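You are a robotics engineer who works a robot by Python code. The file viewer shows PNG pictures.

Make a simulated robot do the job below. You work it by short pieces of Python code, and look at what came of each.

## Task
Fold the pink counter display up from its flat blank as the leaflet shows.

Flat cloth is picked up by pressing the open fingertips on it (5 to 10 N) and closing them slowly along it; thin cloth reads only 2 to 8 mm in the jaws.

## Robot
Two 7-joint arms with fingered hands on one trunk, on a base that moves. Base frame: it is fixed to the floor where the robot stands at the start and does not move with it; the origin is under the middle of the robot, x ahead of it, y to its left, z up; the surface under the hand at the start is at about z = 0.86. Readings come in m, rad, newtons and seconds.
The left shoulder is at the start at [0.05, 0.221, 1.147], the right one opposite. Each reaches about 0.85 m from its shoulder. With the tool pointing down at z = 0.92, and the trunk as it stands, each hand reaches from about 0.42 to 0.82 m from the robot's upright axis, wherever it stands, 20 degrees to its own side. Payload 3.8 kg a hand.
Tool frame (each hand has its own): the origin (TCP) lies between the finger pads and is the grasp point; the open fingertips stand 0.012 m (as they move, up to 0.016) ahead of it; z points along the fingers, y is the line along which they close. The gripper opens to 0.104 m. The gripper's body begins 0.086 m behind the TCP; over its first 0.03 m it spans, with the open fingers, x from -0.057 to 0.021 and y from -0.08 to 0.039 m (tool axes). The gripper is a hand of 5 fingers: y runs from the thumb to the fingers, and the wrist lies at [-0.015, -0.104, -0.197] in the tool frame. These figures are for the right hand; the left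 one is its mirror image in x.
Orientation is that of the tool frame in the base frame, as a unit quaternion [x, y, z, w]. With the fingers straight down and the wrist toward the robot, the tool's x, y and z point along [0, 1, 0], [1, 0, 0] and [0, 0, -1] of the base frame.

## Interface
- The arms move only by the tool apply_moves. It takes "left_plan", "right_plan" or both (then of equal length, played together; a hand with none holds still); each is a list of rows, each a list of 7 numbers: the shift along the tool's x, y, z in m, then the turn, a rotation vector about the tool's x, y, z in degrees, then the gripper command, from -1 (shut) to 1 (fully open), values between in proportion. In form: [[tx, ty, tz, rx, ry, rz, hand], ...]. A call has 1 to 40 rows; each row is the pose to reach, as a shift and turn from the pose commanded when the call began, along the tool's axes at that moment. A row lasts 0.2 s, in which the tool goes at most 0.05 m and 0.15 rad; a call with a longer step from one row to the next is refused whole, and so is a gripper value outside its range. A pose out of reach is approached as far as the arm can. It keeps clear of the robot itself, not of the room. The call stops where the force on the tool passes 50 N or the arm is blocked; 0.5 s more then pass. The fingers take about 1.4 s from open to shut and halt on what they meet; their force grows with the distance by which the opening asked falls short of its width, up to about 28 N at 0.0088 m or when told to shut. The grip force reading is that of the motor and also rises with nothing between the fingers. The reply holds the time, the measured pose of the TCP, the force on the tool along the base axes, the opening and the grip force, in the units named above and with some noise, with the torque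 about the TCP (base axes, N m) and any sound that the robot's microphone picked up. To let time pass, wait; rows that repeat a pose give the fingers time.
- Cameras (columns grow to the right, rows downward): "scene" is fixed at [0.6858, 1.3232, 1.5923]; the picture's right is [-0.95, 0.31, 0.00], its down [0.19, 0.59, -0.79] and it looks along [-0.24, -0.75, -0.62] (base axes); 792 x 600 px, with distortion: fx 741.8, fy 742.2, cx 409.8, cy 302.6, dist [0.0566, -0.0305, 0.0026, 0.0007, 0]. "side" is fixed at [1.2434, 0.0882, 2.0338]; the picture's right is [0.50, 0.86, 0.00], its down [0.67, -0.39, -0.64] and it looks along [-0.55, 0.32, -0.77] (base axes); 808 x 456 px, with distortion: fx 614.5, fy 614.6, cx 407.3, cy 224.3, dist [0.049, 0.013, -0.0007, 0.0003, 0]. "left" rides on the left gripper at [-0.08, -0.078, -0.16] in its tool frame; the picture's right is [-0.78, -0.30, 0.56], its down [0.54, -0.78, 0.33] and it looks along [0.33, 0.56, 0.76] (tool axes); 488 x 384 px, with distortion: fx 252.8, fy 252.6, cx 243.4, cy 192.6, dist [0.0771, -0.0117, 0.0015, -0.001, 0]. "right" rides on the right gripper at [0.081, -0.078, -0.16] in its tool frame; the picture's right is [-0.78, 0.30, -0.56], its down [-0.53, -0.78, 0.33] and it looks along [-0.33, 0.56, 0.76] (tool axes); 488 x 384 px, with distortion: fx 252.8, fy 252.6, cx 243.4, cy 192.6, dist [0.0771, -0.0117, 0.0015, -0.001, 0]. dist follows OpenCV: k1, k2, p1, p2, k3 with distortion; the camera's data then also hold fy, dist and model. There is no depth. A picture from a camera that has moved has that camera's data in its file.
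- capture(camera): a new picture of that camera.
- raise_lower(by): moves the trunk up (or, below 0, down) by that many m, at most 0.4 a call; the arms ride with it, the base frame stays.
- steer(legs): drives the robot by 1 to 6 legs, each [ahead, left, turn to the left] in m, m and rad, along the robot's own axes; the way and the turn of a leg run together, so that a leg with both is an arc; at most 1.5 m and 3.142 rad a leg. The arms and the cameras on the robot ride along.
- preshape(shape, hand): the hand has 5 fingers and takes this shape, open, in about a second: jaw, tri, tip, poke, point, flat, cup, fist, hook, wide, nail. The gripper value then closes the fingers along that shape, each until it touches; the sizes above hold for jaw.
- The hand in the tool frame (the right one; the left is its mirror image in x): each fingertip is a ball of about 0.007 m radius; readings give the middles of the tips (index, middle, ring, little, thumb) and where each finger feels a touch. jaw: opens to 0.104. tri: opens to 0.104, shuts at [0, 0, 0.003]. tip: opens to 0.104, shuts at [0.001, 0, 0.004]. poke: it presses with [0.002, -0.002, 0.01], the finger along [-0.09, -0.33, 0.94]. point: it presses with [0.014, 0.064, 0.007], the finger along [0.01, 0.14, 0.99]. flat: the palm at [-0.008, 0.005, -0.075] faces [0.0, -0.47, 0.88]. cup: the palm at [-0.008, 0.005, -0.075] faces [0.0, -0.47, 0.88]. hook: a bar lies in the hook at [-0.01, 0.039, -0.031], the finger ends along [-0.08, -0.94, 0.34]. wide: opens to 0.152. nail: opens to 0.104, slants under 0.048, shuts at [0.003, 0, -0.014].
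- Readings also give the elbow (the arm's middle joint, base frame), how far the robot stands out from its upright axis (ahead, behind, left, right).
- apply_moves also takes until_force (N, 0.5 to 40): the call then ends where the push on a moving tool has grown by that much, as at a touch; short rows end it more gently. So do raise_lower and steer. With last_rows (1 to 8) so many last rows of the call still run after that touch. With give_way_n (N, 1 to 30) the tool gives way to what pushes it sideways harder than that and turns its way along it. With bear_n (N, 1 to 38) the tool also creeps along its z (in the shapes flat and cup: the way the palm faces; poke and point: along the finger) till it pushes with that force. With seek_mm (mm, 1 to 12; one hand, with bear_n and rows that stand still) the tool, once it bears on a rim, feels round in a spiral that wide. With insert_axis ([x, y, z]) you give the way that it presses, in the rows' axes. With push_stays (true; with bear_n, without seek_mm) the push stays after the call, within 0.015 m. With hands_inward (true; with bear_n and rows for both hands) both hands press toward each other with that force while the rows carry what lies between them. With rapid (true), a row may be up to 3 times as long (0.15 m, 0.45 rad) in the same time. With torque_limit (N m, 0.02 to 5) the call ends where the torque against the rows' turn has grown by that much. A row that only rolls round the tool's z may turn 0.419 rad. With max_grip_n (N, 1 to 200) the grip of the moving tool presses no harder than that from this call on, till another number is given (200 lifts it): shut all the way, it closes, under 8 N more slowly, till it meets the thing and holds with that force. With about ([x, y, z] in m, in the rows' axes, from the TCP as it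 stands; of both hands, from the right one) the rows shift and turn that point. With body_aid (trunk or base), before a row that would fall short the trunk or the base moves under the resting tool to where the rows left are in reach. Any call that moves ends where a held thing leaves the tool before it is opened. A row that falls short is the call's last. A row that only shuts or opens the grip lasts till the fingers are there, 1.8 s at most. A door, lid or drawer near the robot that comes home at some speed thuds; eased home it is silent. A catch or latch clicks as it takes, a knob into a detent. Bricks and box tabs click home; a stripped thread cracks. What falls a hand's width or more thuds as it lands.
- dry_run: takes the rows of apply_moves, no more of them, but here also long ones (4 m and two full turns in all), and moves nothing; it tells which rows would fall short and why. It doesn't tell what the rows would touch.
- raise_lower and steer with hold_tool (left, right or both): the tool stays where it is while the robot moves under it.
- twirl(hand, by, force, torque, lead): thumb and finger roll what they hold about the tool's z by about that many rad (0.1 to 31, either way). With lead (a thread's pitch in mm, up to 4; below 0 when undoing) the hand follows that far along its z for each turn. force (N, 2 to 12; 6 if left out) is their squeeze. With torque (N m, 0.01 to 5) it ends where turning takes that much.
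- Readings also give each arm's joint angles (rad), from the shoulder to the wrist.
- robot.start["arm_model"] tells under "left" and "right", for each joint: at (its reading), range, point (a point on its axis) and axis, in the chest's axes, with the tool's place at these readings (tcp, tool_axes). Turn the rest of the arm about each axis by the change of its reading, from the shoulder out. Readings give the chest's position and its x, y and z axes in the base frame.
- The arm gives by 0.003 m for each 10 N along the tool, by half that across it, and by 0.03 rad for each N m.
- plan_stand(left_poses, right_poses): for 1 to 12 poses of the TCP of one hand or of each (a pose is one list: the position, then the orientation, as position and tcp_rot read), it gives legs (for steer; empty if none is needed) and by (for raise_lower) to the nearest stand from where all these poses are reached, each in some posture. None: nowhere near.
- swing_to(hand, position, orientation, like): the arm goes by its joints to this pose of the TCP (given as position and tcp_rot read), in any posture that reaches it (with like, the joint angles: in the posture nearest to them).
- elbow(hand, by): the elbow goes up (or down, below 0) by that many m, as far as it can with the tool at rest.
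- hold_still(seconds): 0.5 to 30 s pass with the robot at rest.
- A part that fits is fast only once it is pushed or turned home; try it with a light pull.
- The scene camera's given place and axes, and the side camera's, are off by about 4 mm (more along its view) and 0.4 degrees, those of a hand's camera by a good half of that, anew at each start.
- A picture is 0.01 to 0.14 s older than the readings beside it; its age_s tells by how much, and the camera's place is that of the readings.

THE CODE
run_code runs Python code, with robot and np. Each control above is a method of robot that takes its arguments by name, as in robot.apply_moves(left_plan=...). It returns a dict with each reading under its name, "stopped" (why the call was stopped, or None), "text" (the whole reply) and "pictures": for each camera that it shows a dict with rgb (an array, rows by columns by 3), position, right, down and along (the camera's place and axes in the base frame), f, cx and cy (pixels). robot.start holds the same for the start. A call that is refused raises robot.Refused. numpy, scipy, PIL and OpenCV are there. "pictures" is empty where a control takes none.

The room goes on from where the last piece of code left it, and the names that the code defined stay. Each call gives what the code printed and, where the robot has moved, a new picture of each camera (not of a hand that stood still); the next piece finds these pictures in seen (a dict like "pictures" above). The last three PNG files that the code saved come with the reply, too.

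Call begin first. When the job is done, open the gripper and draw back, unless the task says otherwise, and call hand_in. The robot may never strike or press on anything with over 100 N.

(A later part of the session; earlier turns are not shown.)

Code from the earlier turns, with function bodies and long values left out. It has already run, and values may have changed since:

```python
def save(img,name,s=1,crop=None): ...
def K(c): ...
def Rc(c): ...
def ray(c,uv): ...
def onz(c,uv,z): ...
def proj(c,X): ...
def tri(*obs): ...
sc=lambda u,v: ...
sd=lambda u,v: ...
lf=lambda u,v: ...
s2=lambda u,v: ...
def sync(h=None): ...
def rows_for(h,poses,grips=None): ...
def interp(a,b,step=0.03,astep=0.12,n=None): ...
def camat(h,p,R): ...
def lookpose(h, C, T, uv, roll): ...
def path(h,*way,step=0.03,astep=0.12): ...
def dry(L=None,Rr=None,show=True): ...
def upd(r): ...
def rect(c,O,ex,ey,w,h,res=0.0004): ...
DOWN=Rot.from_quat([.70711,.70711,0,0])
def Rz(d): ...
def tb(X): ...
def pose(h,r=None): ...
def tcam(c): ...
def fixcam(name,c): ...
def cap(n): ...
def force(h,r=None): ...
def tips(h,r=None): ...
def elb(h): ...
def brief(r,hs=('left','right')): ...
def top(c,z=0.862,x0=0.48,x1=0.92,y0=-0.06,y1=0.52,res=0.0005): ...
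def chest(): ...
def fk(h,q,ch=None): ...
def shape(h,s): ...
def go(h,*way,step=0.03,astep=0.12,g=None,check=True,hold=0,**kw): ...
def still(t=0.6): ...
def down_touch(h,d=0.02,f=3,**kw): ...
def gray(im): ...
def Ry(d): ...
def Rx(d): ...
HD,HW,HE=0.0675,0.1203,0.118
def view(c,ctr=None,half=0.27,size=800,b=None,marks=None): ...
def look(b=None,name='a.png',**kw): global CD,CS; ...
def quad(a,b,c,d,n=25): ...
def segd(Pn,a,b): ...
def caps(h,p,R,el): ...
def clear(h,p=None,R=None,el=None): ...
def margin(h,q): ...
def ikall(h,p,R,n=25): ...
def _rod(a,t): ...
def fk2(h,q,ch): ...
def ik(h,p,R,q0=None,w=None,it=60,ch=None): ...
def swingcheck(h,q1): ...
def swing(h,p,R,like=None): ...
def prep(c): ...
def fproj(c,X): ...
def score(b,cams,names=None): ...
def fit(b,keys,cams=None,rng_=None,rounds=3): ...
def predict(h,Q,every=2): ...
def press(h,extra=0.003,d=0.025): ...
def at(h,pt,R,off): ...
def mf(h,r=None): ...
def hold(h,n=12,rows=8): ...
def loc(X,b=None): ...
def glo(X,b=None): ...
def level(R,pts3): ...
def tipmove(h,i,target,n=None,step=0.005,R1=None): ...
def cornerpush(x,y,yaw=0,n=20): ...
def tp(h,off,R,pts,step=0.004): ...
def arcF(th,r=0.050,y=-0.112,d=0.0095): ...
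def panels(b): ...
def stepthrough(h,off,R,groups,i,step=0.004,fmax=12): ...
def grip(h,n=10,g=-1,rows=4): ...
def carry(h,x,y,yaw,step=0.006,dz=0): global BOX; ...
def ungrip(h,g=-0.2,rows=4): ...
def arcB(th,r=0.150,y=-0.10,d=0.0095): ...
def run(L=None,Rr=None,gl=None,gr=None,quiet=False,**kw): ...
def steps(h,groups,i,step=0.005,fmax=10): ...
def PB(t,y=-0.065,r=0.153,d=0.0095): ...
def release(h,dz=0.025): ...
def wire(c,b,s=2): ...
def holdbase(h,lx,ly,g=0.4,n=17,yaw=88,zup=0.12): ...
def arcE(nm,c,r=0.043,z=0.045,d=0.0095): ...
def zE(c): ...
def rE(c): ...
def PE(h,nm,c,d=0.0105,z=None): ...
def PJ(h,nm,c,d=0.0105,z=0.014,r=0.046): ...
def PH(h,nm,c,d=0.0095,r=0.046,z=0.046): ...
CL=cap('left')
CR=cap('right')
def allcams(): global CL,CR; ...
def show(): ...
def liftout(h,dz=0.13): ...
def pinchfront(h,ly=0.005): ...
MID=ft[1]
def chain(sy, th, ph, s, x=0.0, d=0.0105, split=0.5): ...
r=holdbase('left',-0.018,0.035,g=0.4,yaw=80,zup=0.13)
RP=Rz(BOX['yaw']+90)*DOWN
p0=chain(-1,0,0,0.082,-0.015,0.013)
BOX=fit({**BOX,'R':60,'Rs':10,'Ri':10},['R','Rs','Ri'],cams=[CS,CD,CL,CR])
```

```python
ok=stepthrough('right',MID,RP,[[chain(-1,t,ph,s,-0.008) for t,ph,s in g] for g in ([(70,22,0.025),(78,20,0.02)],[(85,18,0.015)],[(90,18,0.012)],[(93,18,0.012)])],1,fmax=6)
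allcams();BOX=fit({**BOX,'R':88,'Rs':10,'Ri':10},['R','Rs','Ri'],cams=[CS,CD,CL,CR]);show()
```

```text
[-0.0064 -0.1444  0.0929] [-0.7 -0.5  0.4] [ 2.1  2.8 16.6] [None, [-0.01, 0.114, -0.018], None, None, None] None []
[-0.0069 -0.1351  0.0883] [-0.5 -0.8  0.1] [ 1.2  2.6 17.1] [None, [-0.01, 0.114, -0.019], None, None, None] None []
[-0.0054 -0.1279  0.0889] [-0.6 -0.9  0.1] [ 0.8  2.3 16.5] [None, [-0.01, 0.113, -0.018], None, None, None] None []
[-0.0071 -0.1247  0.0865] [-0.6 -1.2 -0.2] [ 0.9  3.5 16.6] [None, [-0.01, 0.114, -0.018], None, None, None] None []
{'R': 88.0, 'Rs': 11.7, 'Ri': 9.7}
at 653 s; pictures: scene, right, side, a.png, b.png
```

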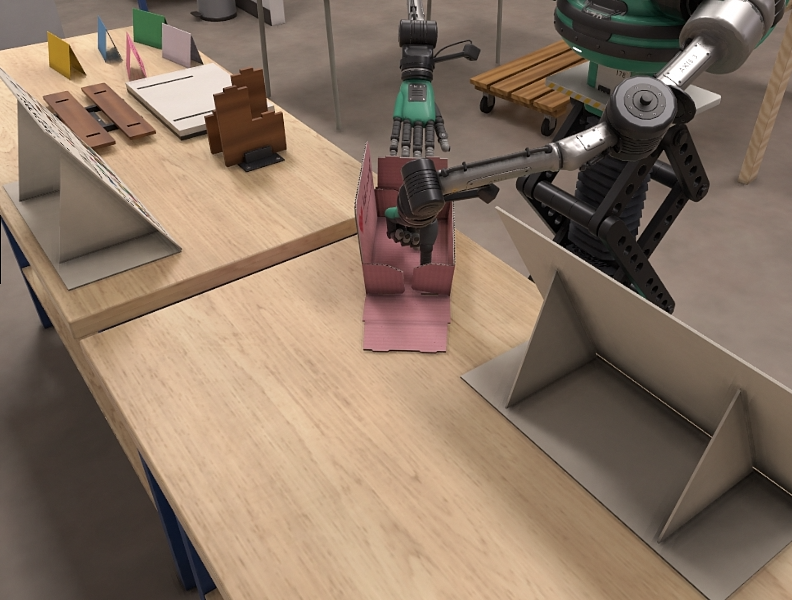

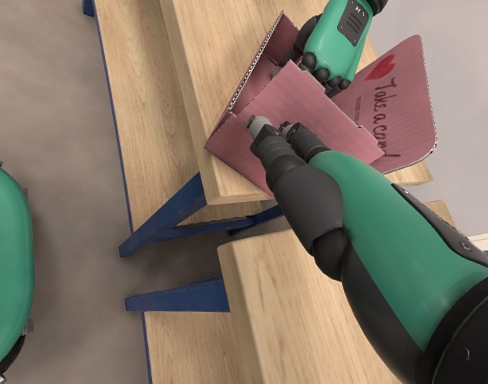

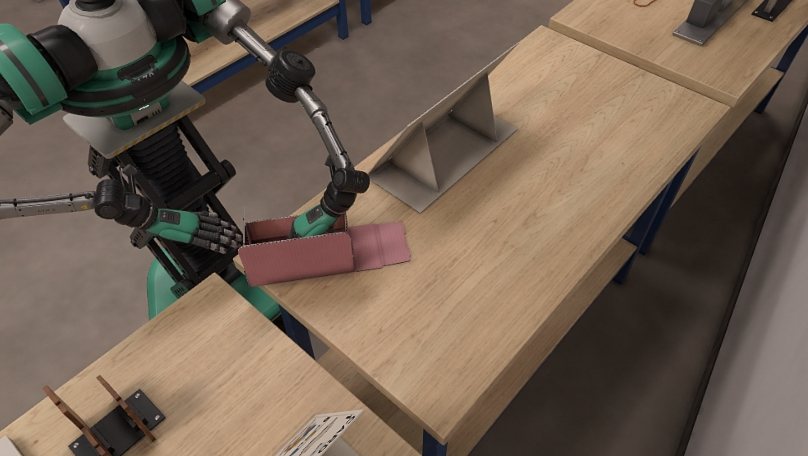

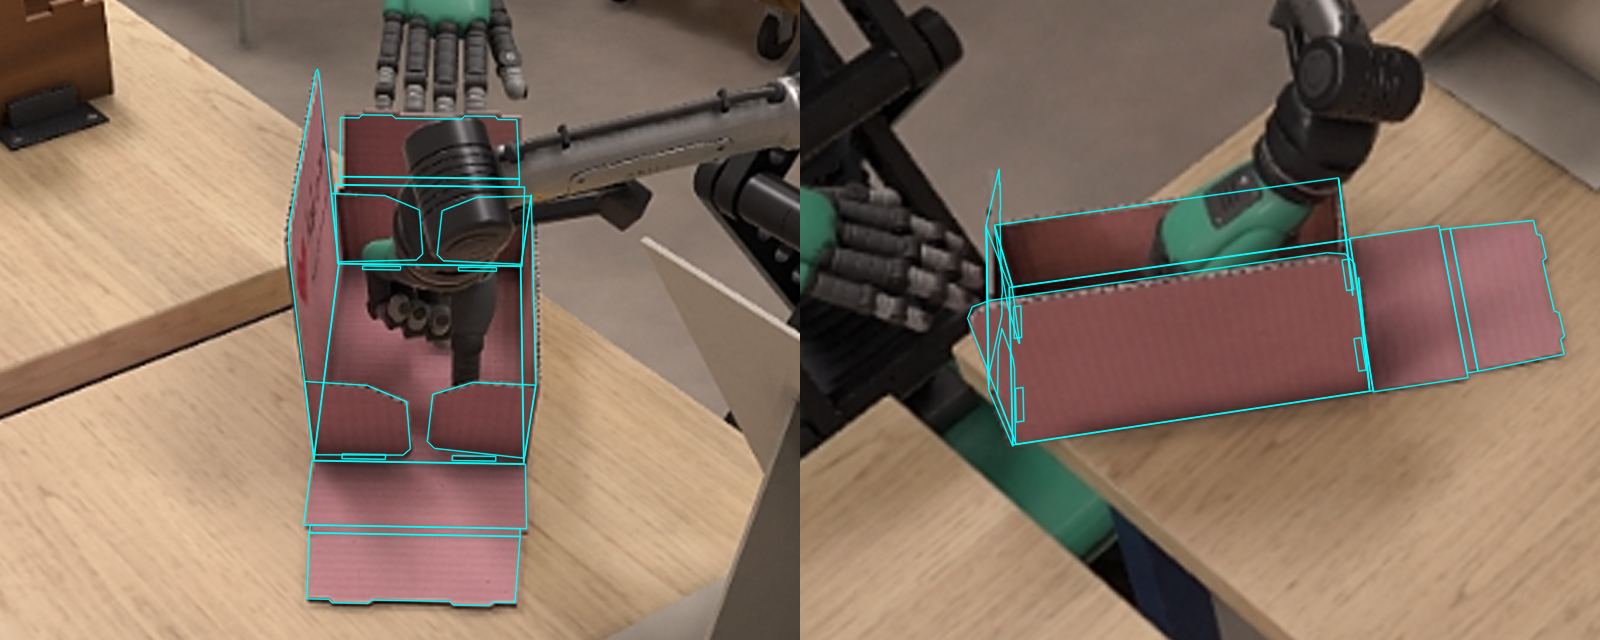

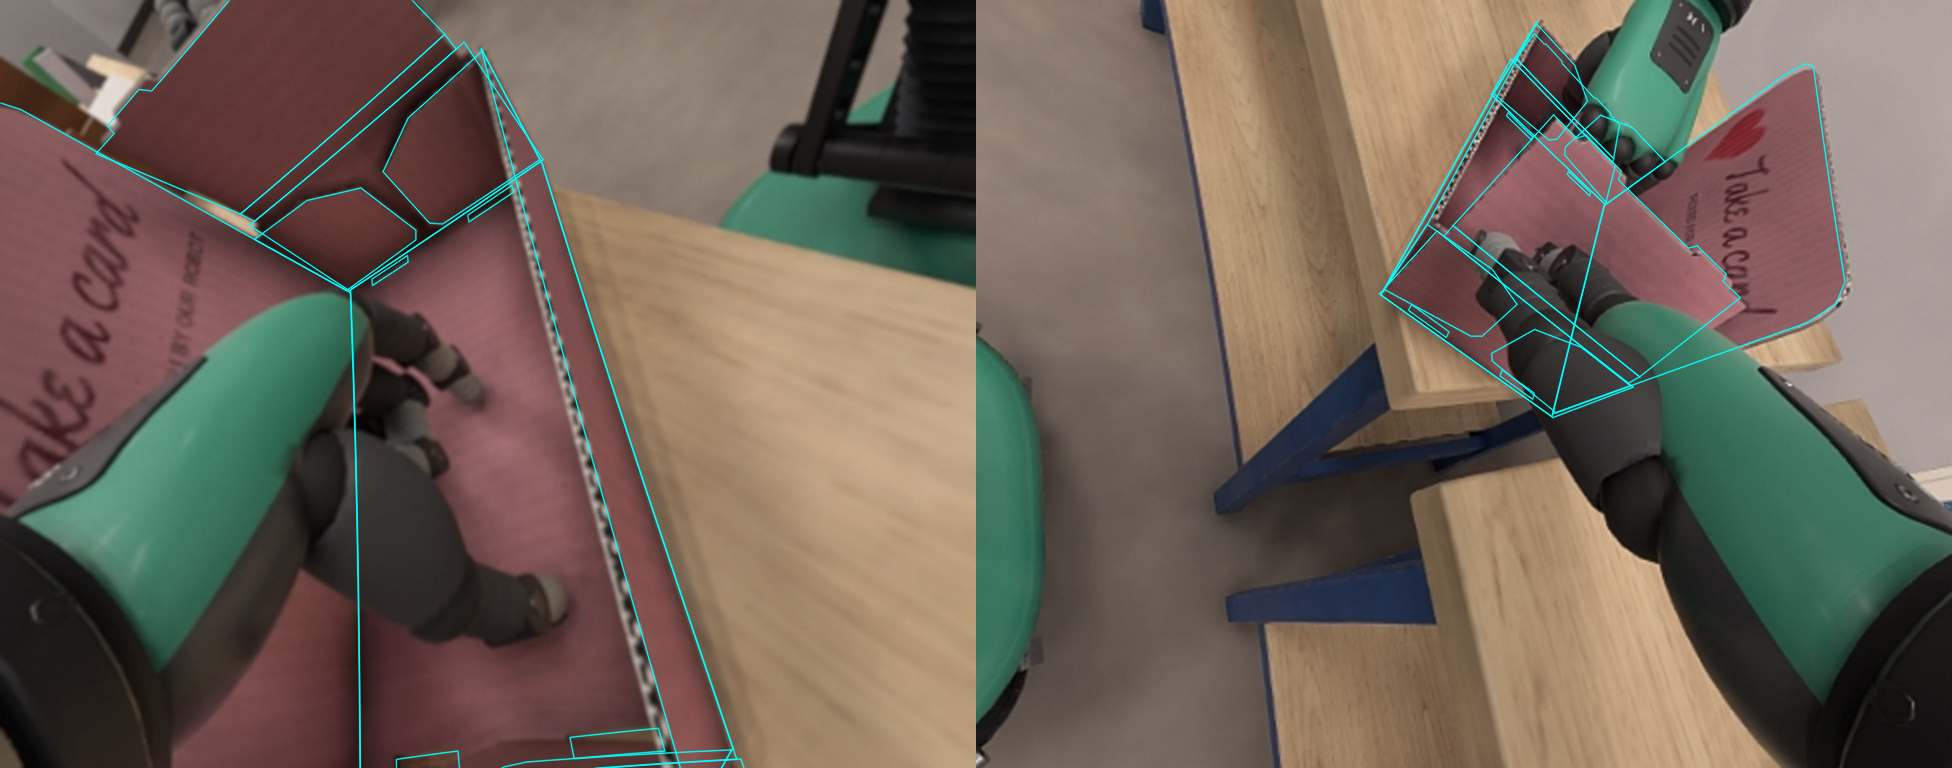

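```python
ok=stepthrough('right',MID,RP,[[glo([-0.006,-0.134,0.072]),glo([-0.006,-0.135,0.055])],[glo([-0.006,-0.132,0.055])],[glo([-0.006,-0.129,0.055])],[glo([-0.006,-0.127,0.055])],[glo([-0.006,-0.125,0.055])],[glo([-0.006,-0.123,0.055])]],1,fmax=4.5)
allcams();BOX=fit({**BOX,'R':90,'Rs':0,'Ri':0},['R','Rs','Ri'],cams=[CS,CD,CL,CR]);show()
```

```text
[-0.0036 -0.1357  0.0679] [-0.3 -1.   7.3] [ 1.4  2.3 17.2] [None, [-0.008, 0.115, -0.022], None, None, None] None []
HALT
{'R': 86.1, 'Rs': 0.5, 'Ri': 1.7}
at 657 s; pictures: scene, right, side, a.png, b.png
```

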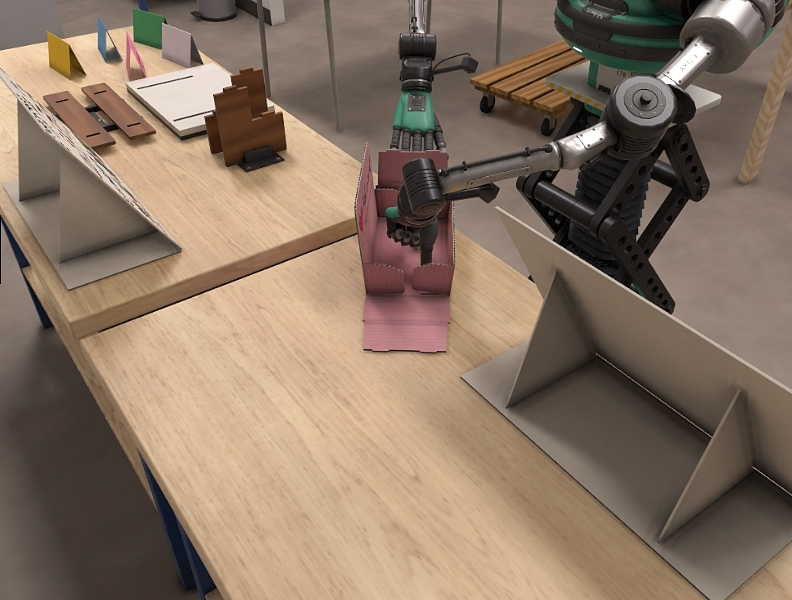

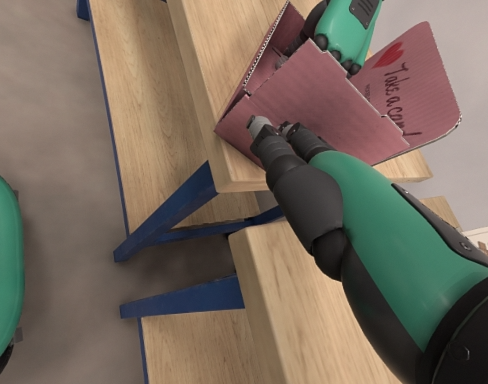

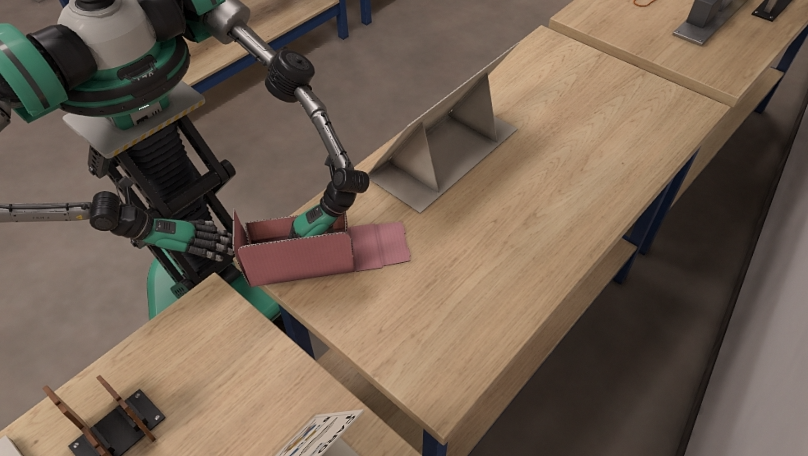

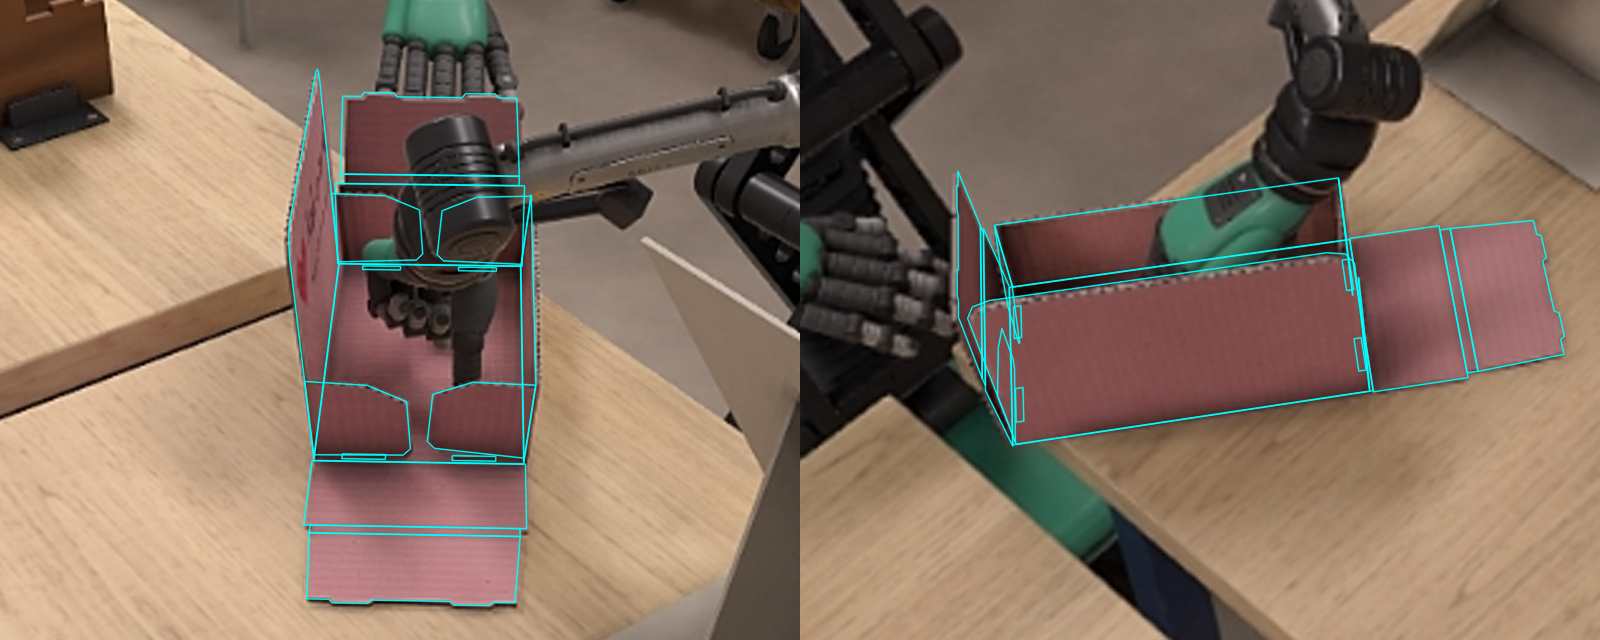

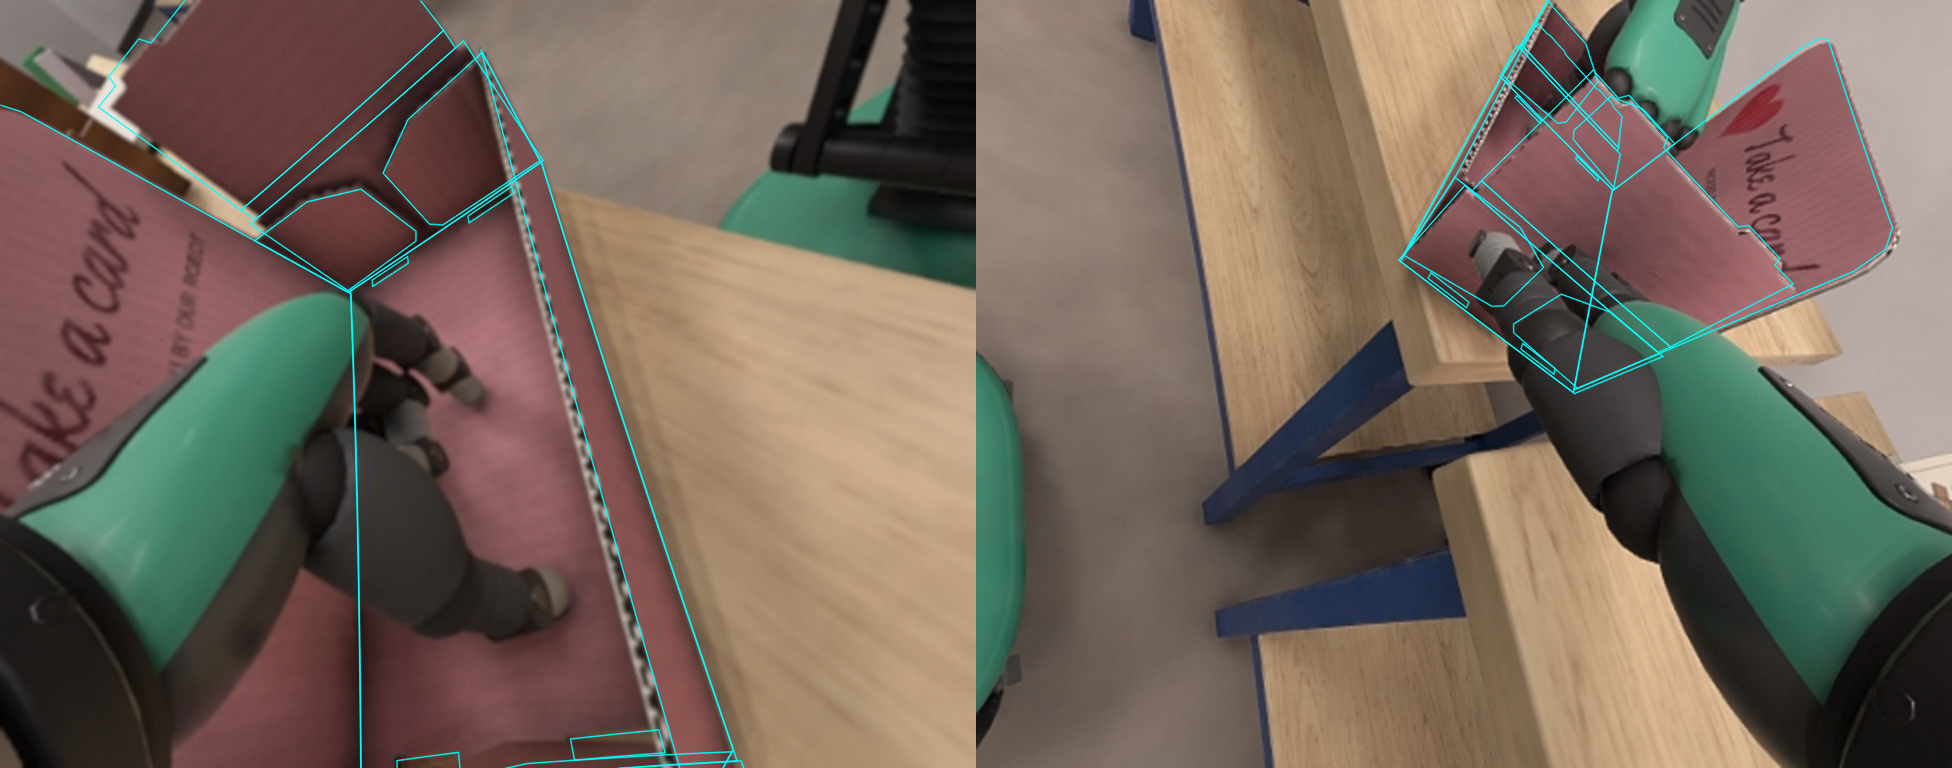

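```python
ok=stepthrough('right',MID,RP,[[glo([-0.006,-0.138,0.072]),glo([-0.006,-0.175,0.072]),glo([-0.006,-0.185,0.06]),glo([-0.006,-0.18,0.045])]],1,fmax=4.5)
allcams();BOX=fit({**BOX,'R':60,'Rs':0,'Ri':0},['R','Rs','Ri'],cams=[CS,CD,CL,CR]);show()
```

```text
[-0.0044 -0.1834  0.047 ] [ 0.  -0.3  0. ] [ 1.2  2.  17. ] [] None []
{'R': 63.3, 'Rs': 0.5, 'Ri': 0.0}
at 663 s; pictures: scene, right, side, a.png, b.png
```

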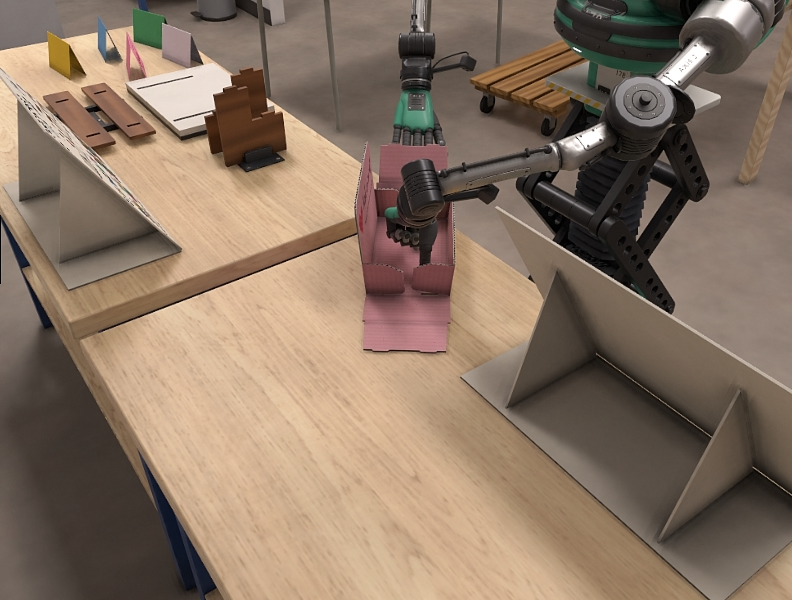

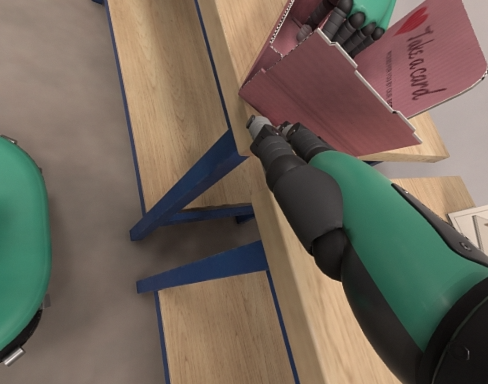

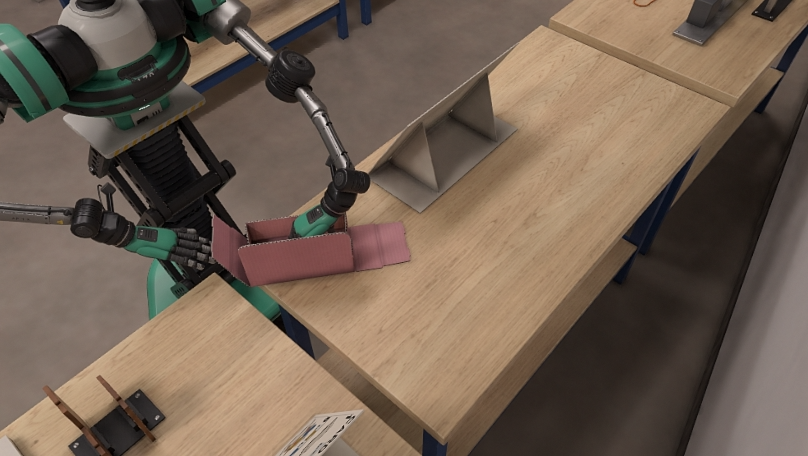

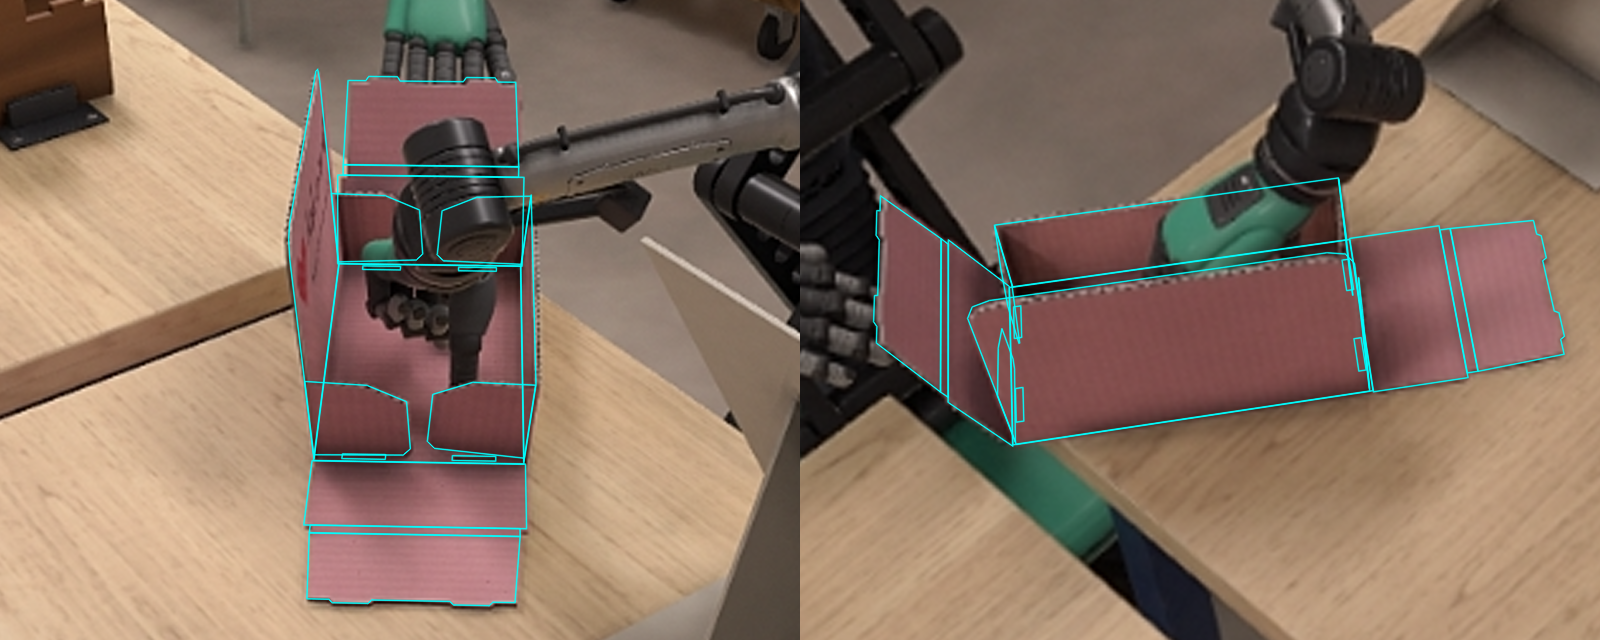

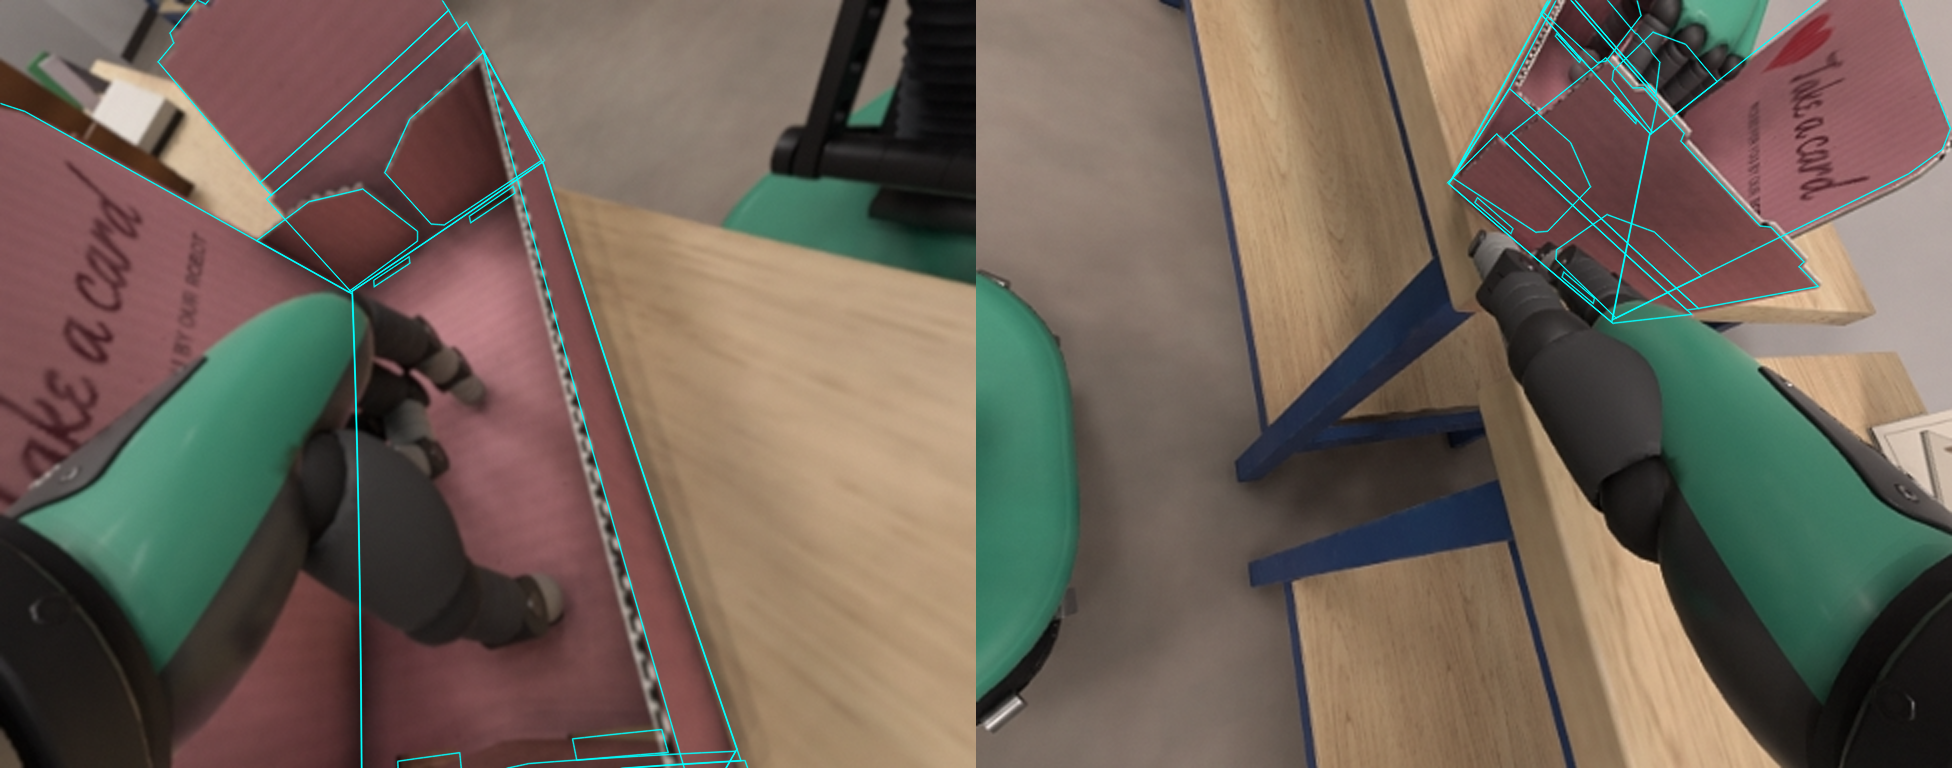

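```python
def arcW(sy,th,r=0.05,x=-0.004,d=0.0105):
    a=np.radians(th);return glo([x,sy*(HW+r*np.cos(a)+d*np.sin(a)),r*np.sin(a)-d*np.cos(a)])
ok=stepthrough('right',MID,RP,[[arcW(-1,t) for t in g] for g in ([60,70,80,86],[90],[93],[96],[99])],1,fmax=4.5)
allcams();BOX=fit({**BOX,'R':90,'Rs':0,'Ri':0},['R','Rs','Ri'],cams=[CS,CD,CL,CR]);show()
```

```text
[-0.0023 -0.1344  0.0532] [-0.6 -0.6 -0.2] [ 0.2  1.9 17.1] [None, [-0.01, 0.115, -0.022], None, None, None] None []
[-0.0014 -0.1327  0.0491] [-0.4 -0.7  0. ] [ 1.   2.5 17.3] [None, [-0.01, 0.114, -0.02], None, None, None] None []
[-0.0015 -0.1294  0.0557] [-0.9 -1.  -0.4] [ 1.3  1.9 16.8] [None, [-0.009, 0.115, -0.022], None, None, None] None []
[-0.0009 -0.1273  0.0526] [-2.7 -3.5  1.7] [ 0.6  1.7 16.8] [None, [-0.009, 0.114, -0.019], None, None, None] None []
HALT
{'R': 85.1, 'Rs': 15.4, 'Ri': 1.7}
at 672 s; pictures: scene, right, side, a.png, b.png
```

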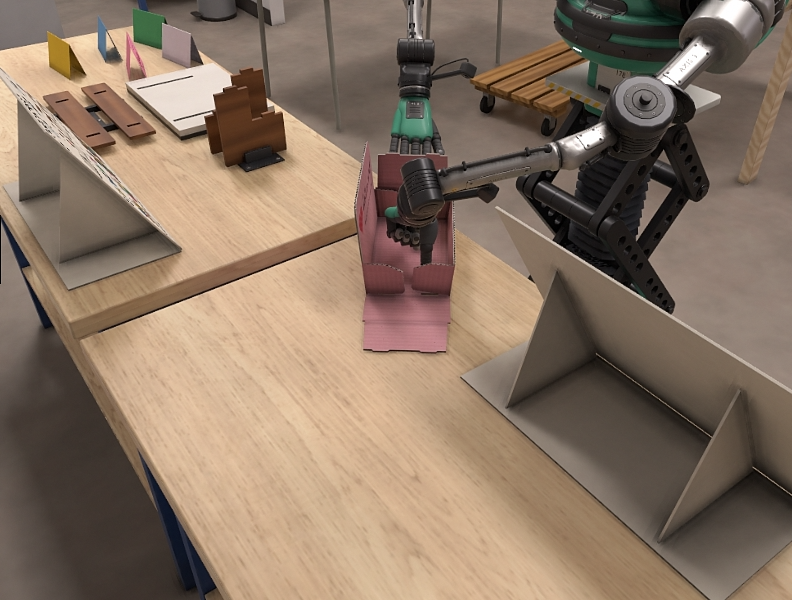

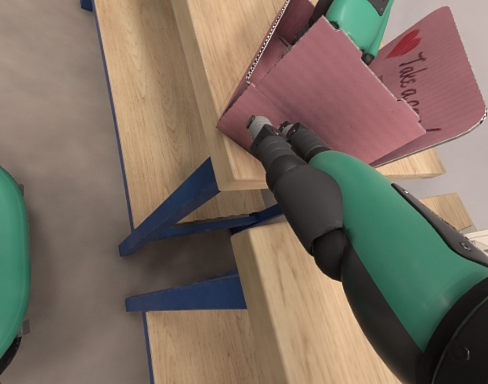

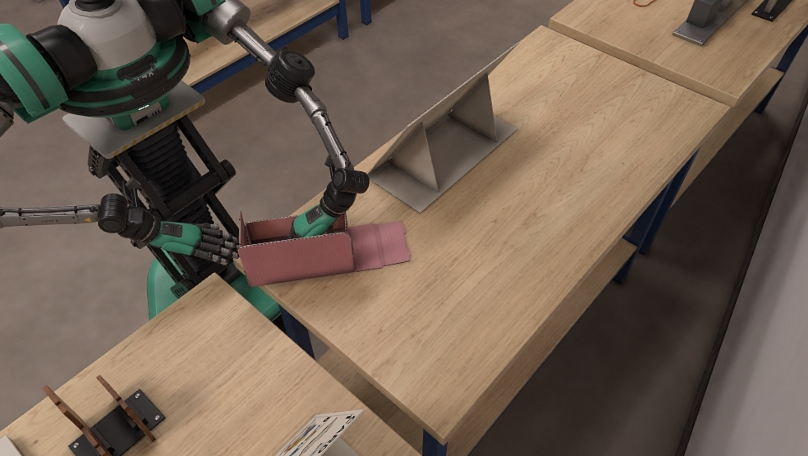

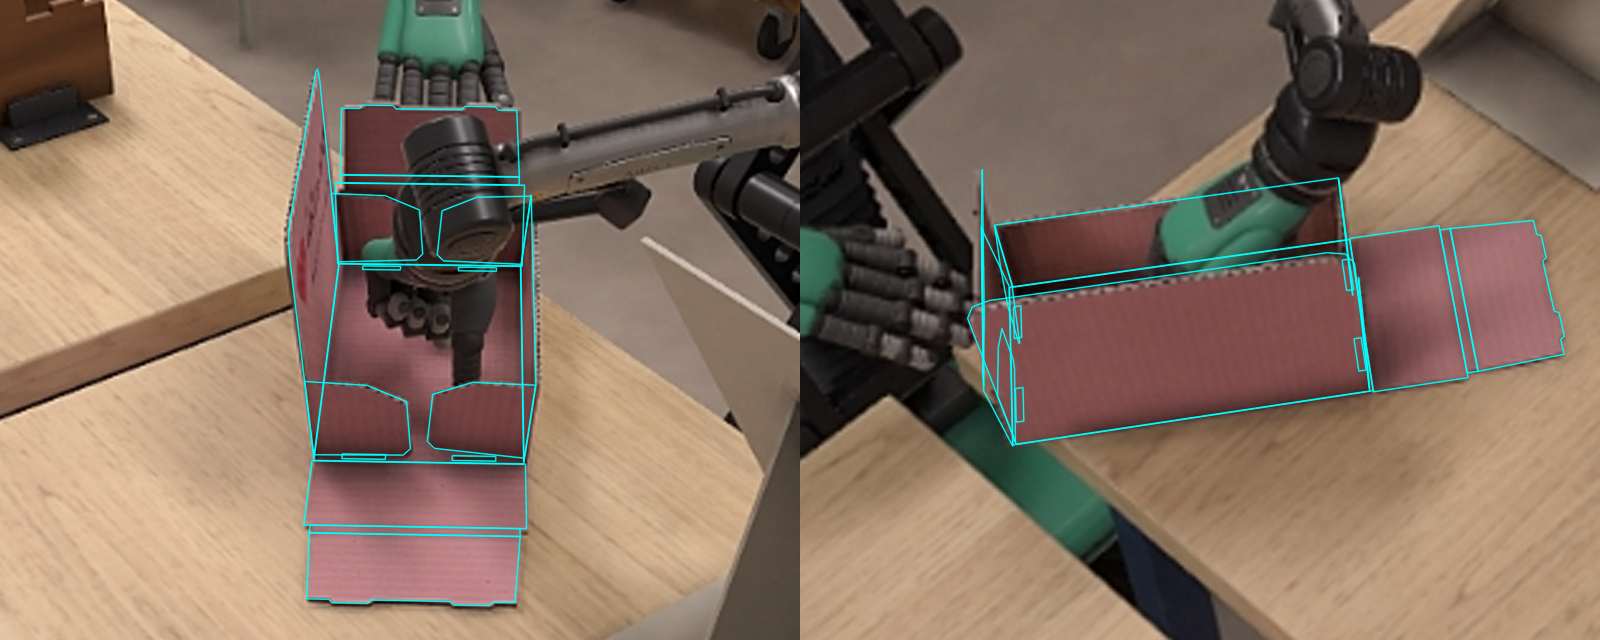

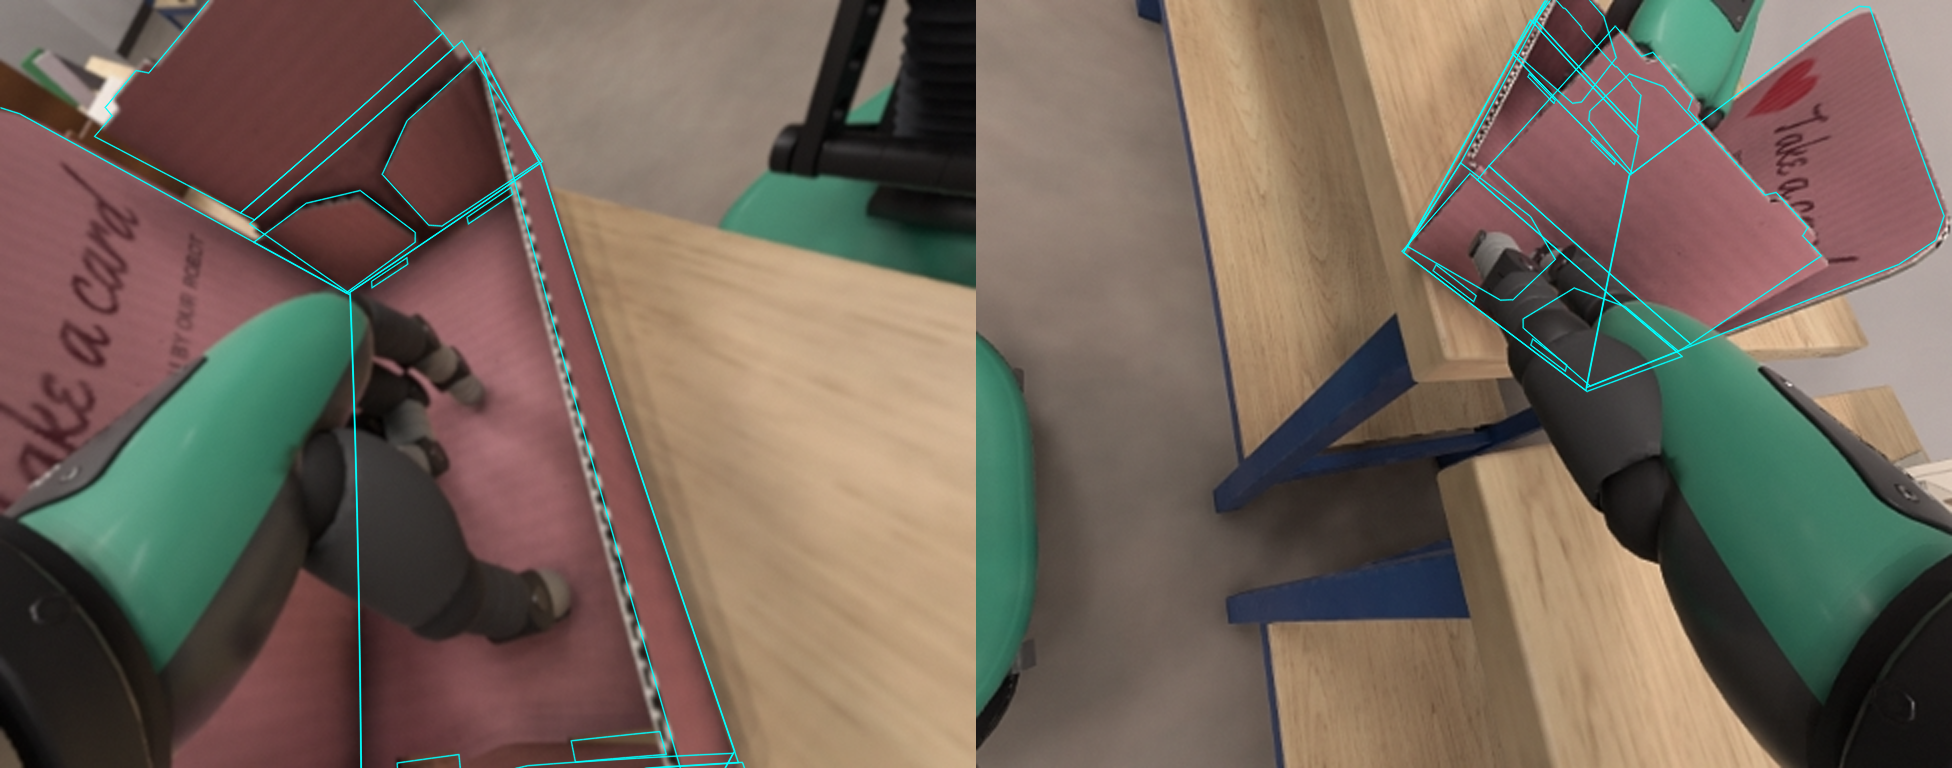

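```python
run(Rr=tp('right',MID,RP,[arcW(-1,t) for t in (88,75,60)]+[glo([-0.005,-0.23,0.05]),glo([-0.005,-0.25,0.09])],0.012),quiet=True)
liftout('left',0.15)
go('left',([0.30,0.40,1.10],Rz(-50)*DOWN),quiet=True)
shape('right','jaw')
allcams();BOX=fit({**BOX,'R':64,'Rs':0,'Ri':0},['x','y','yaw','R','F','B','FL','FR','BL','BR'],cams=[CS,CD,CL,CR],rng_={'R':10,'F':6,'B':6,'FL':10,'FR':10,'BL':10,'BR':10,'x':0.004,'y':0.004,'yaw':1.5});show()
print(pose('right')[0],pose('left')[0])
for h,s in (('right',1),('left',-1)):
    RG=Rz(BOX['yaw']+4*s)*DOWN;pw=glo([-HD-0.001,0.005*s,0.040])
    b2={**BOX,'x':0.434,'y':0.205,'yaw':42}
    Q=path(h,(pw+[0,0,0.1],RG),(pw,RG),(glo(loc(pw),b2),Rz(b2['yaw']-BOX['yaw'])*RG))
    print(h,predict(h,Q),dry(**{'L' if h=='left' else 'Rr':Q}))
```

```text
{'x': 0.4334, 'y': 0.1755, 'yaw': -38.4, 'R': 66.0, 'F': 85.1, 'B': 86.9, 'FL': 90.8, 'FR': 103.3, 'BL': 89.6, 'BR': 92.8}
[ 0.2022 -0.0949  0.9323] [0.3005 0.4018 1.0993]
right (array([ 1.25,  0.61, -1.58,  1.78,  0.91, -0.84,  0.53]), np.float64(0.0001), array([ 0.17, -0.21,  1.16]), (np.float64(0.145), 'leaflet', 'cam')) True
left (array([ 0.77,  0.13, -1.07,  1.6 ,  0.03, -1.9 ,  1.58]), np.float64(0.0001), array([0.14, 0.39, 1.04]), (np.float64(0.159), 'leaflet', 'palm')) True
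at 683 s; pictures: scene, right, left, side, a.png, b.png
```

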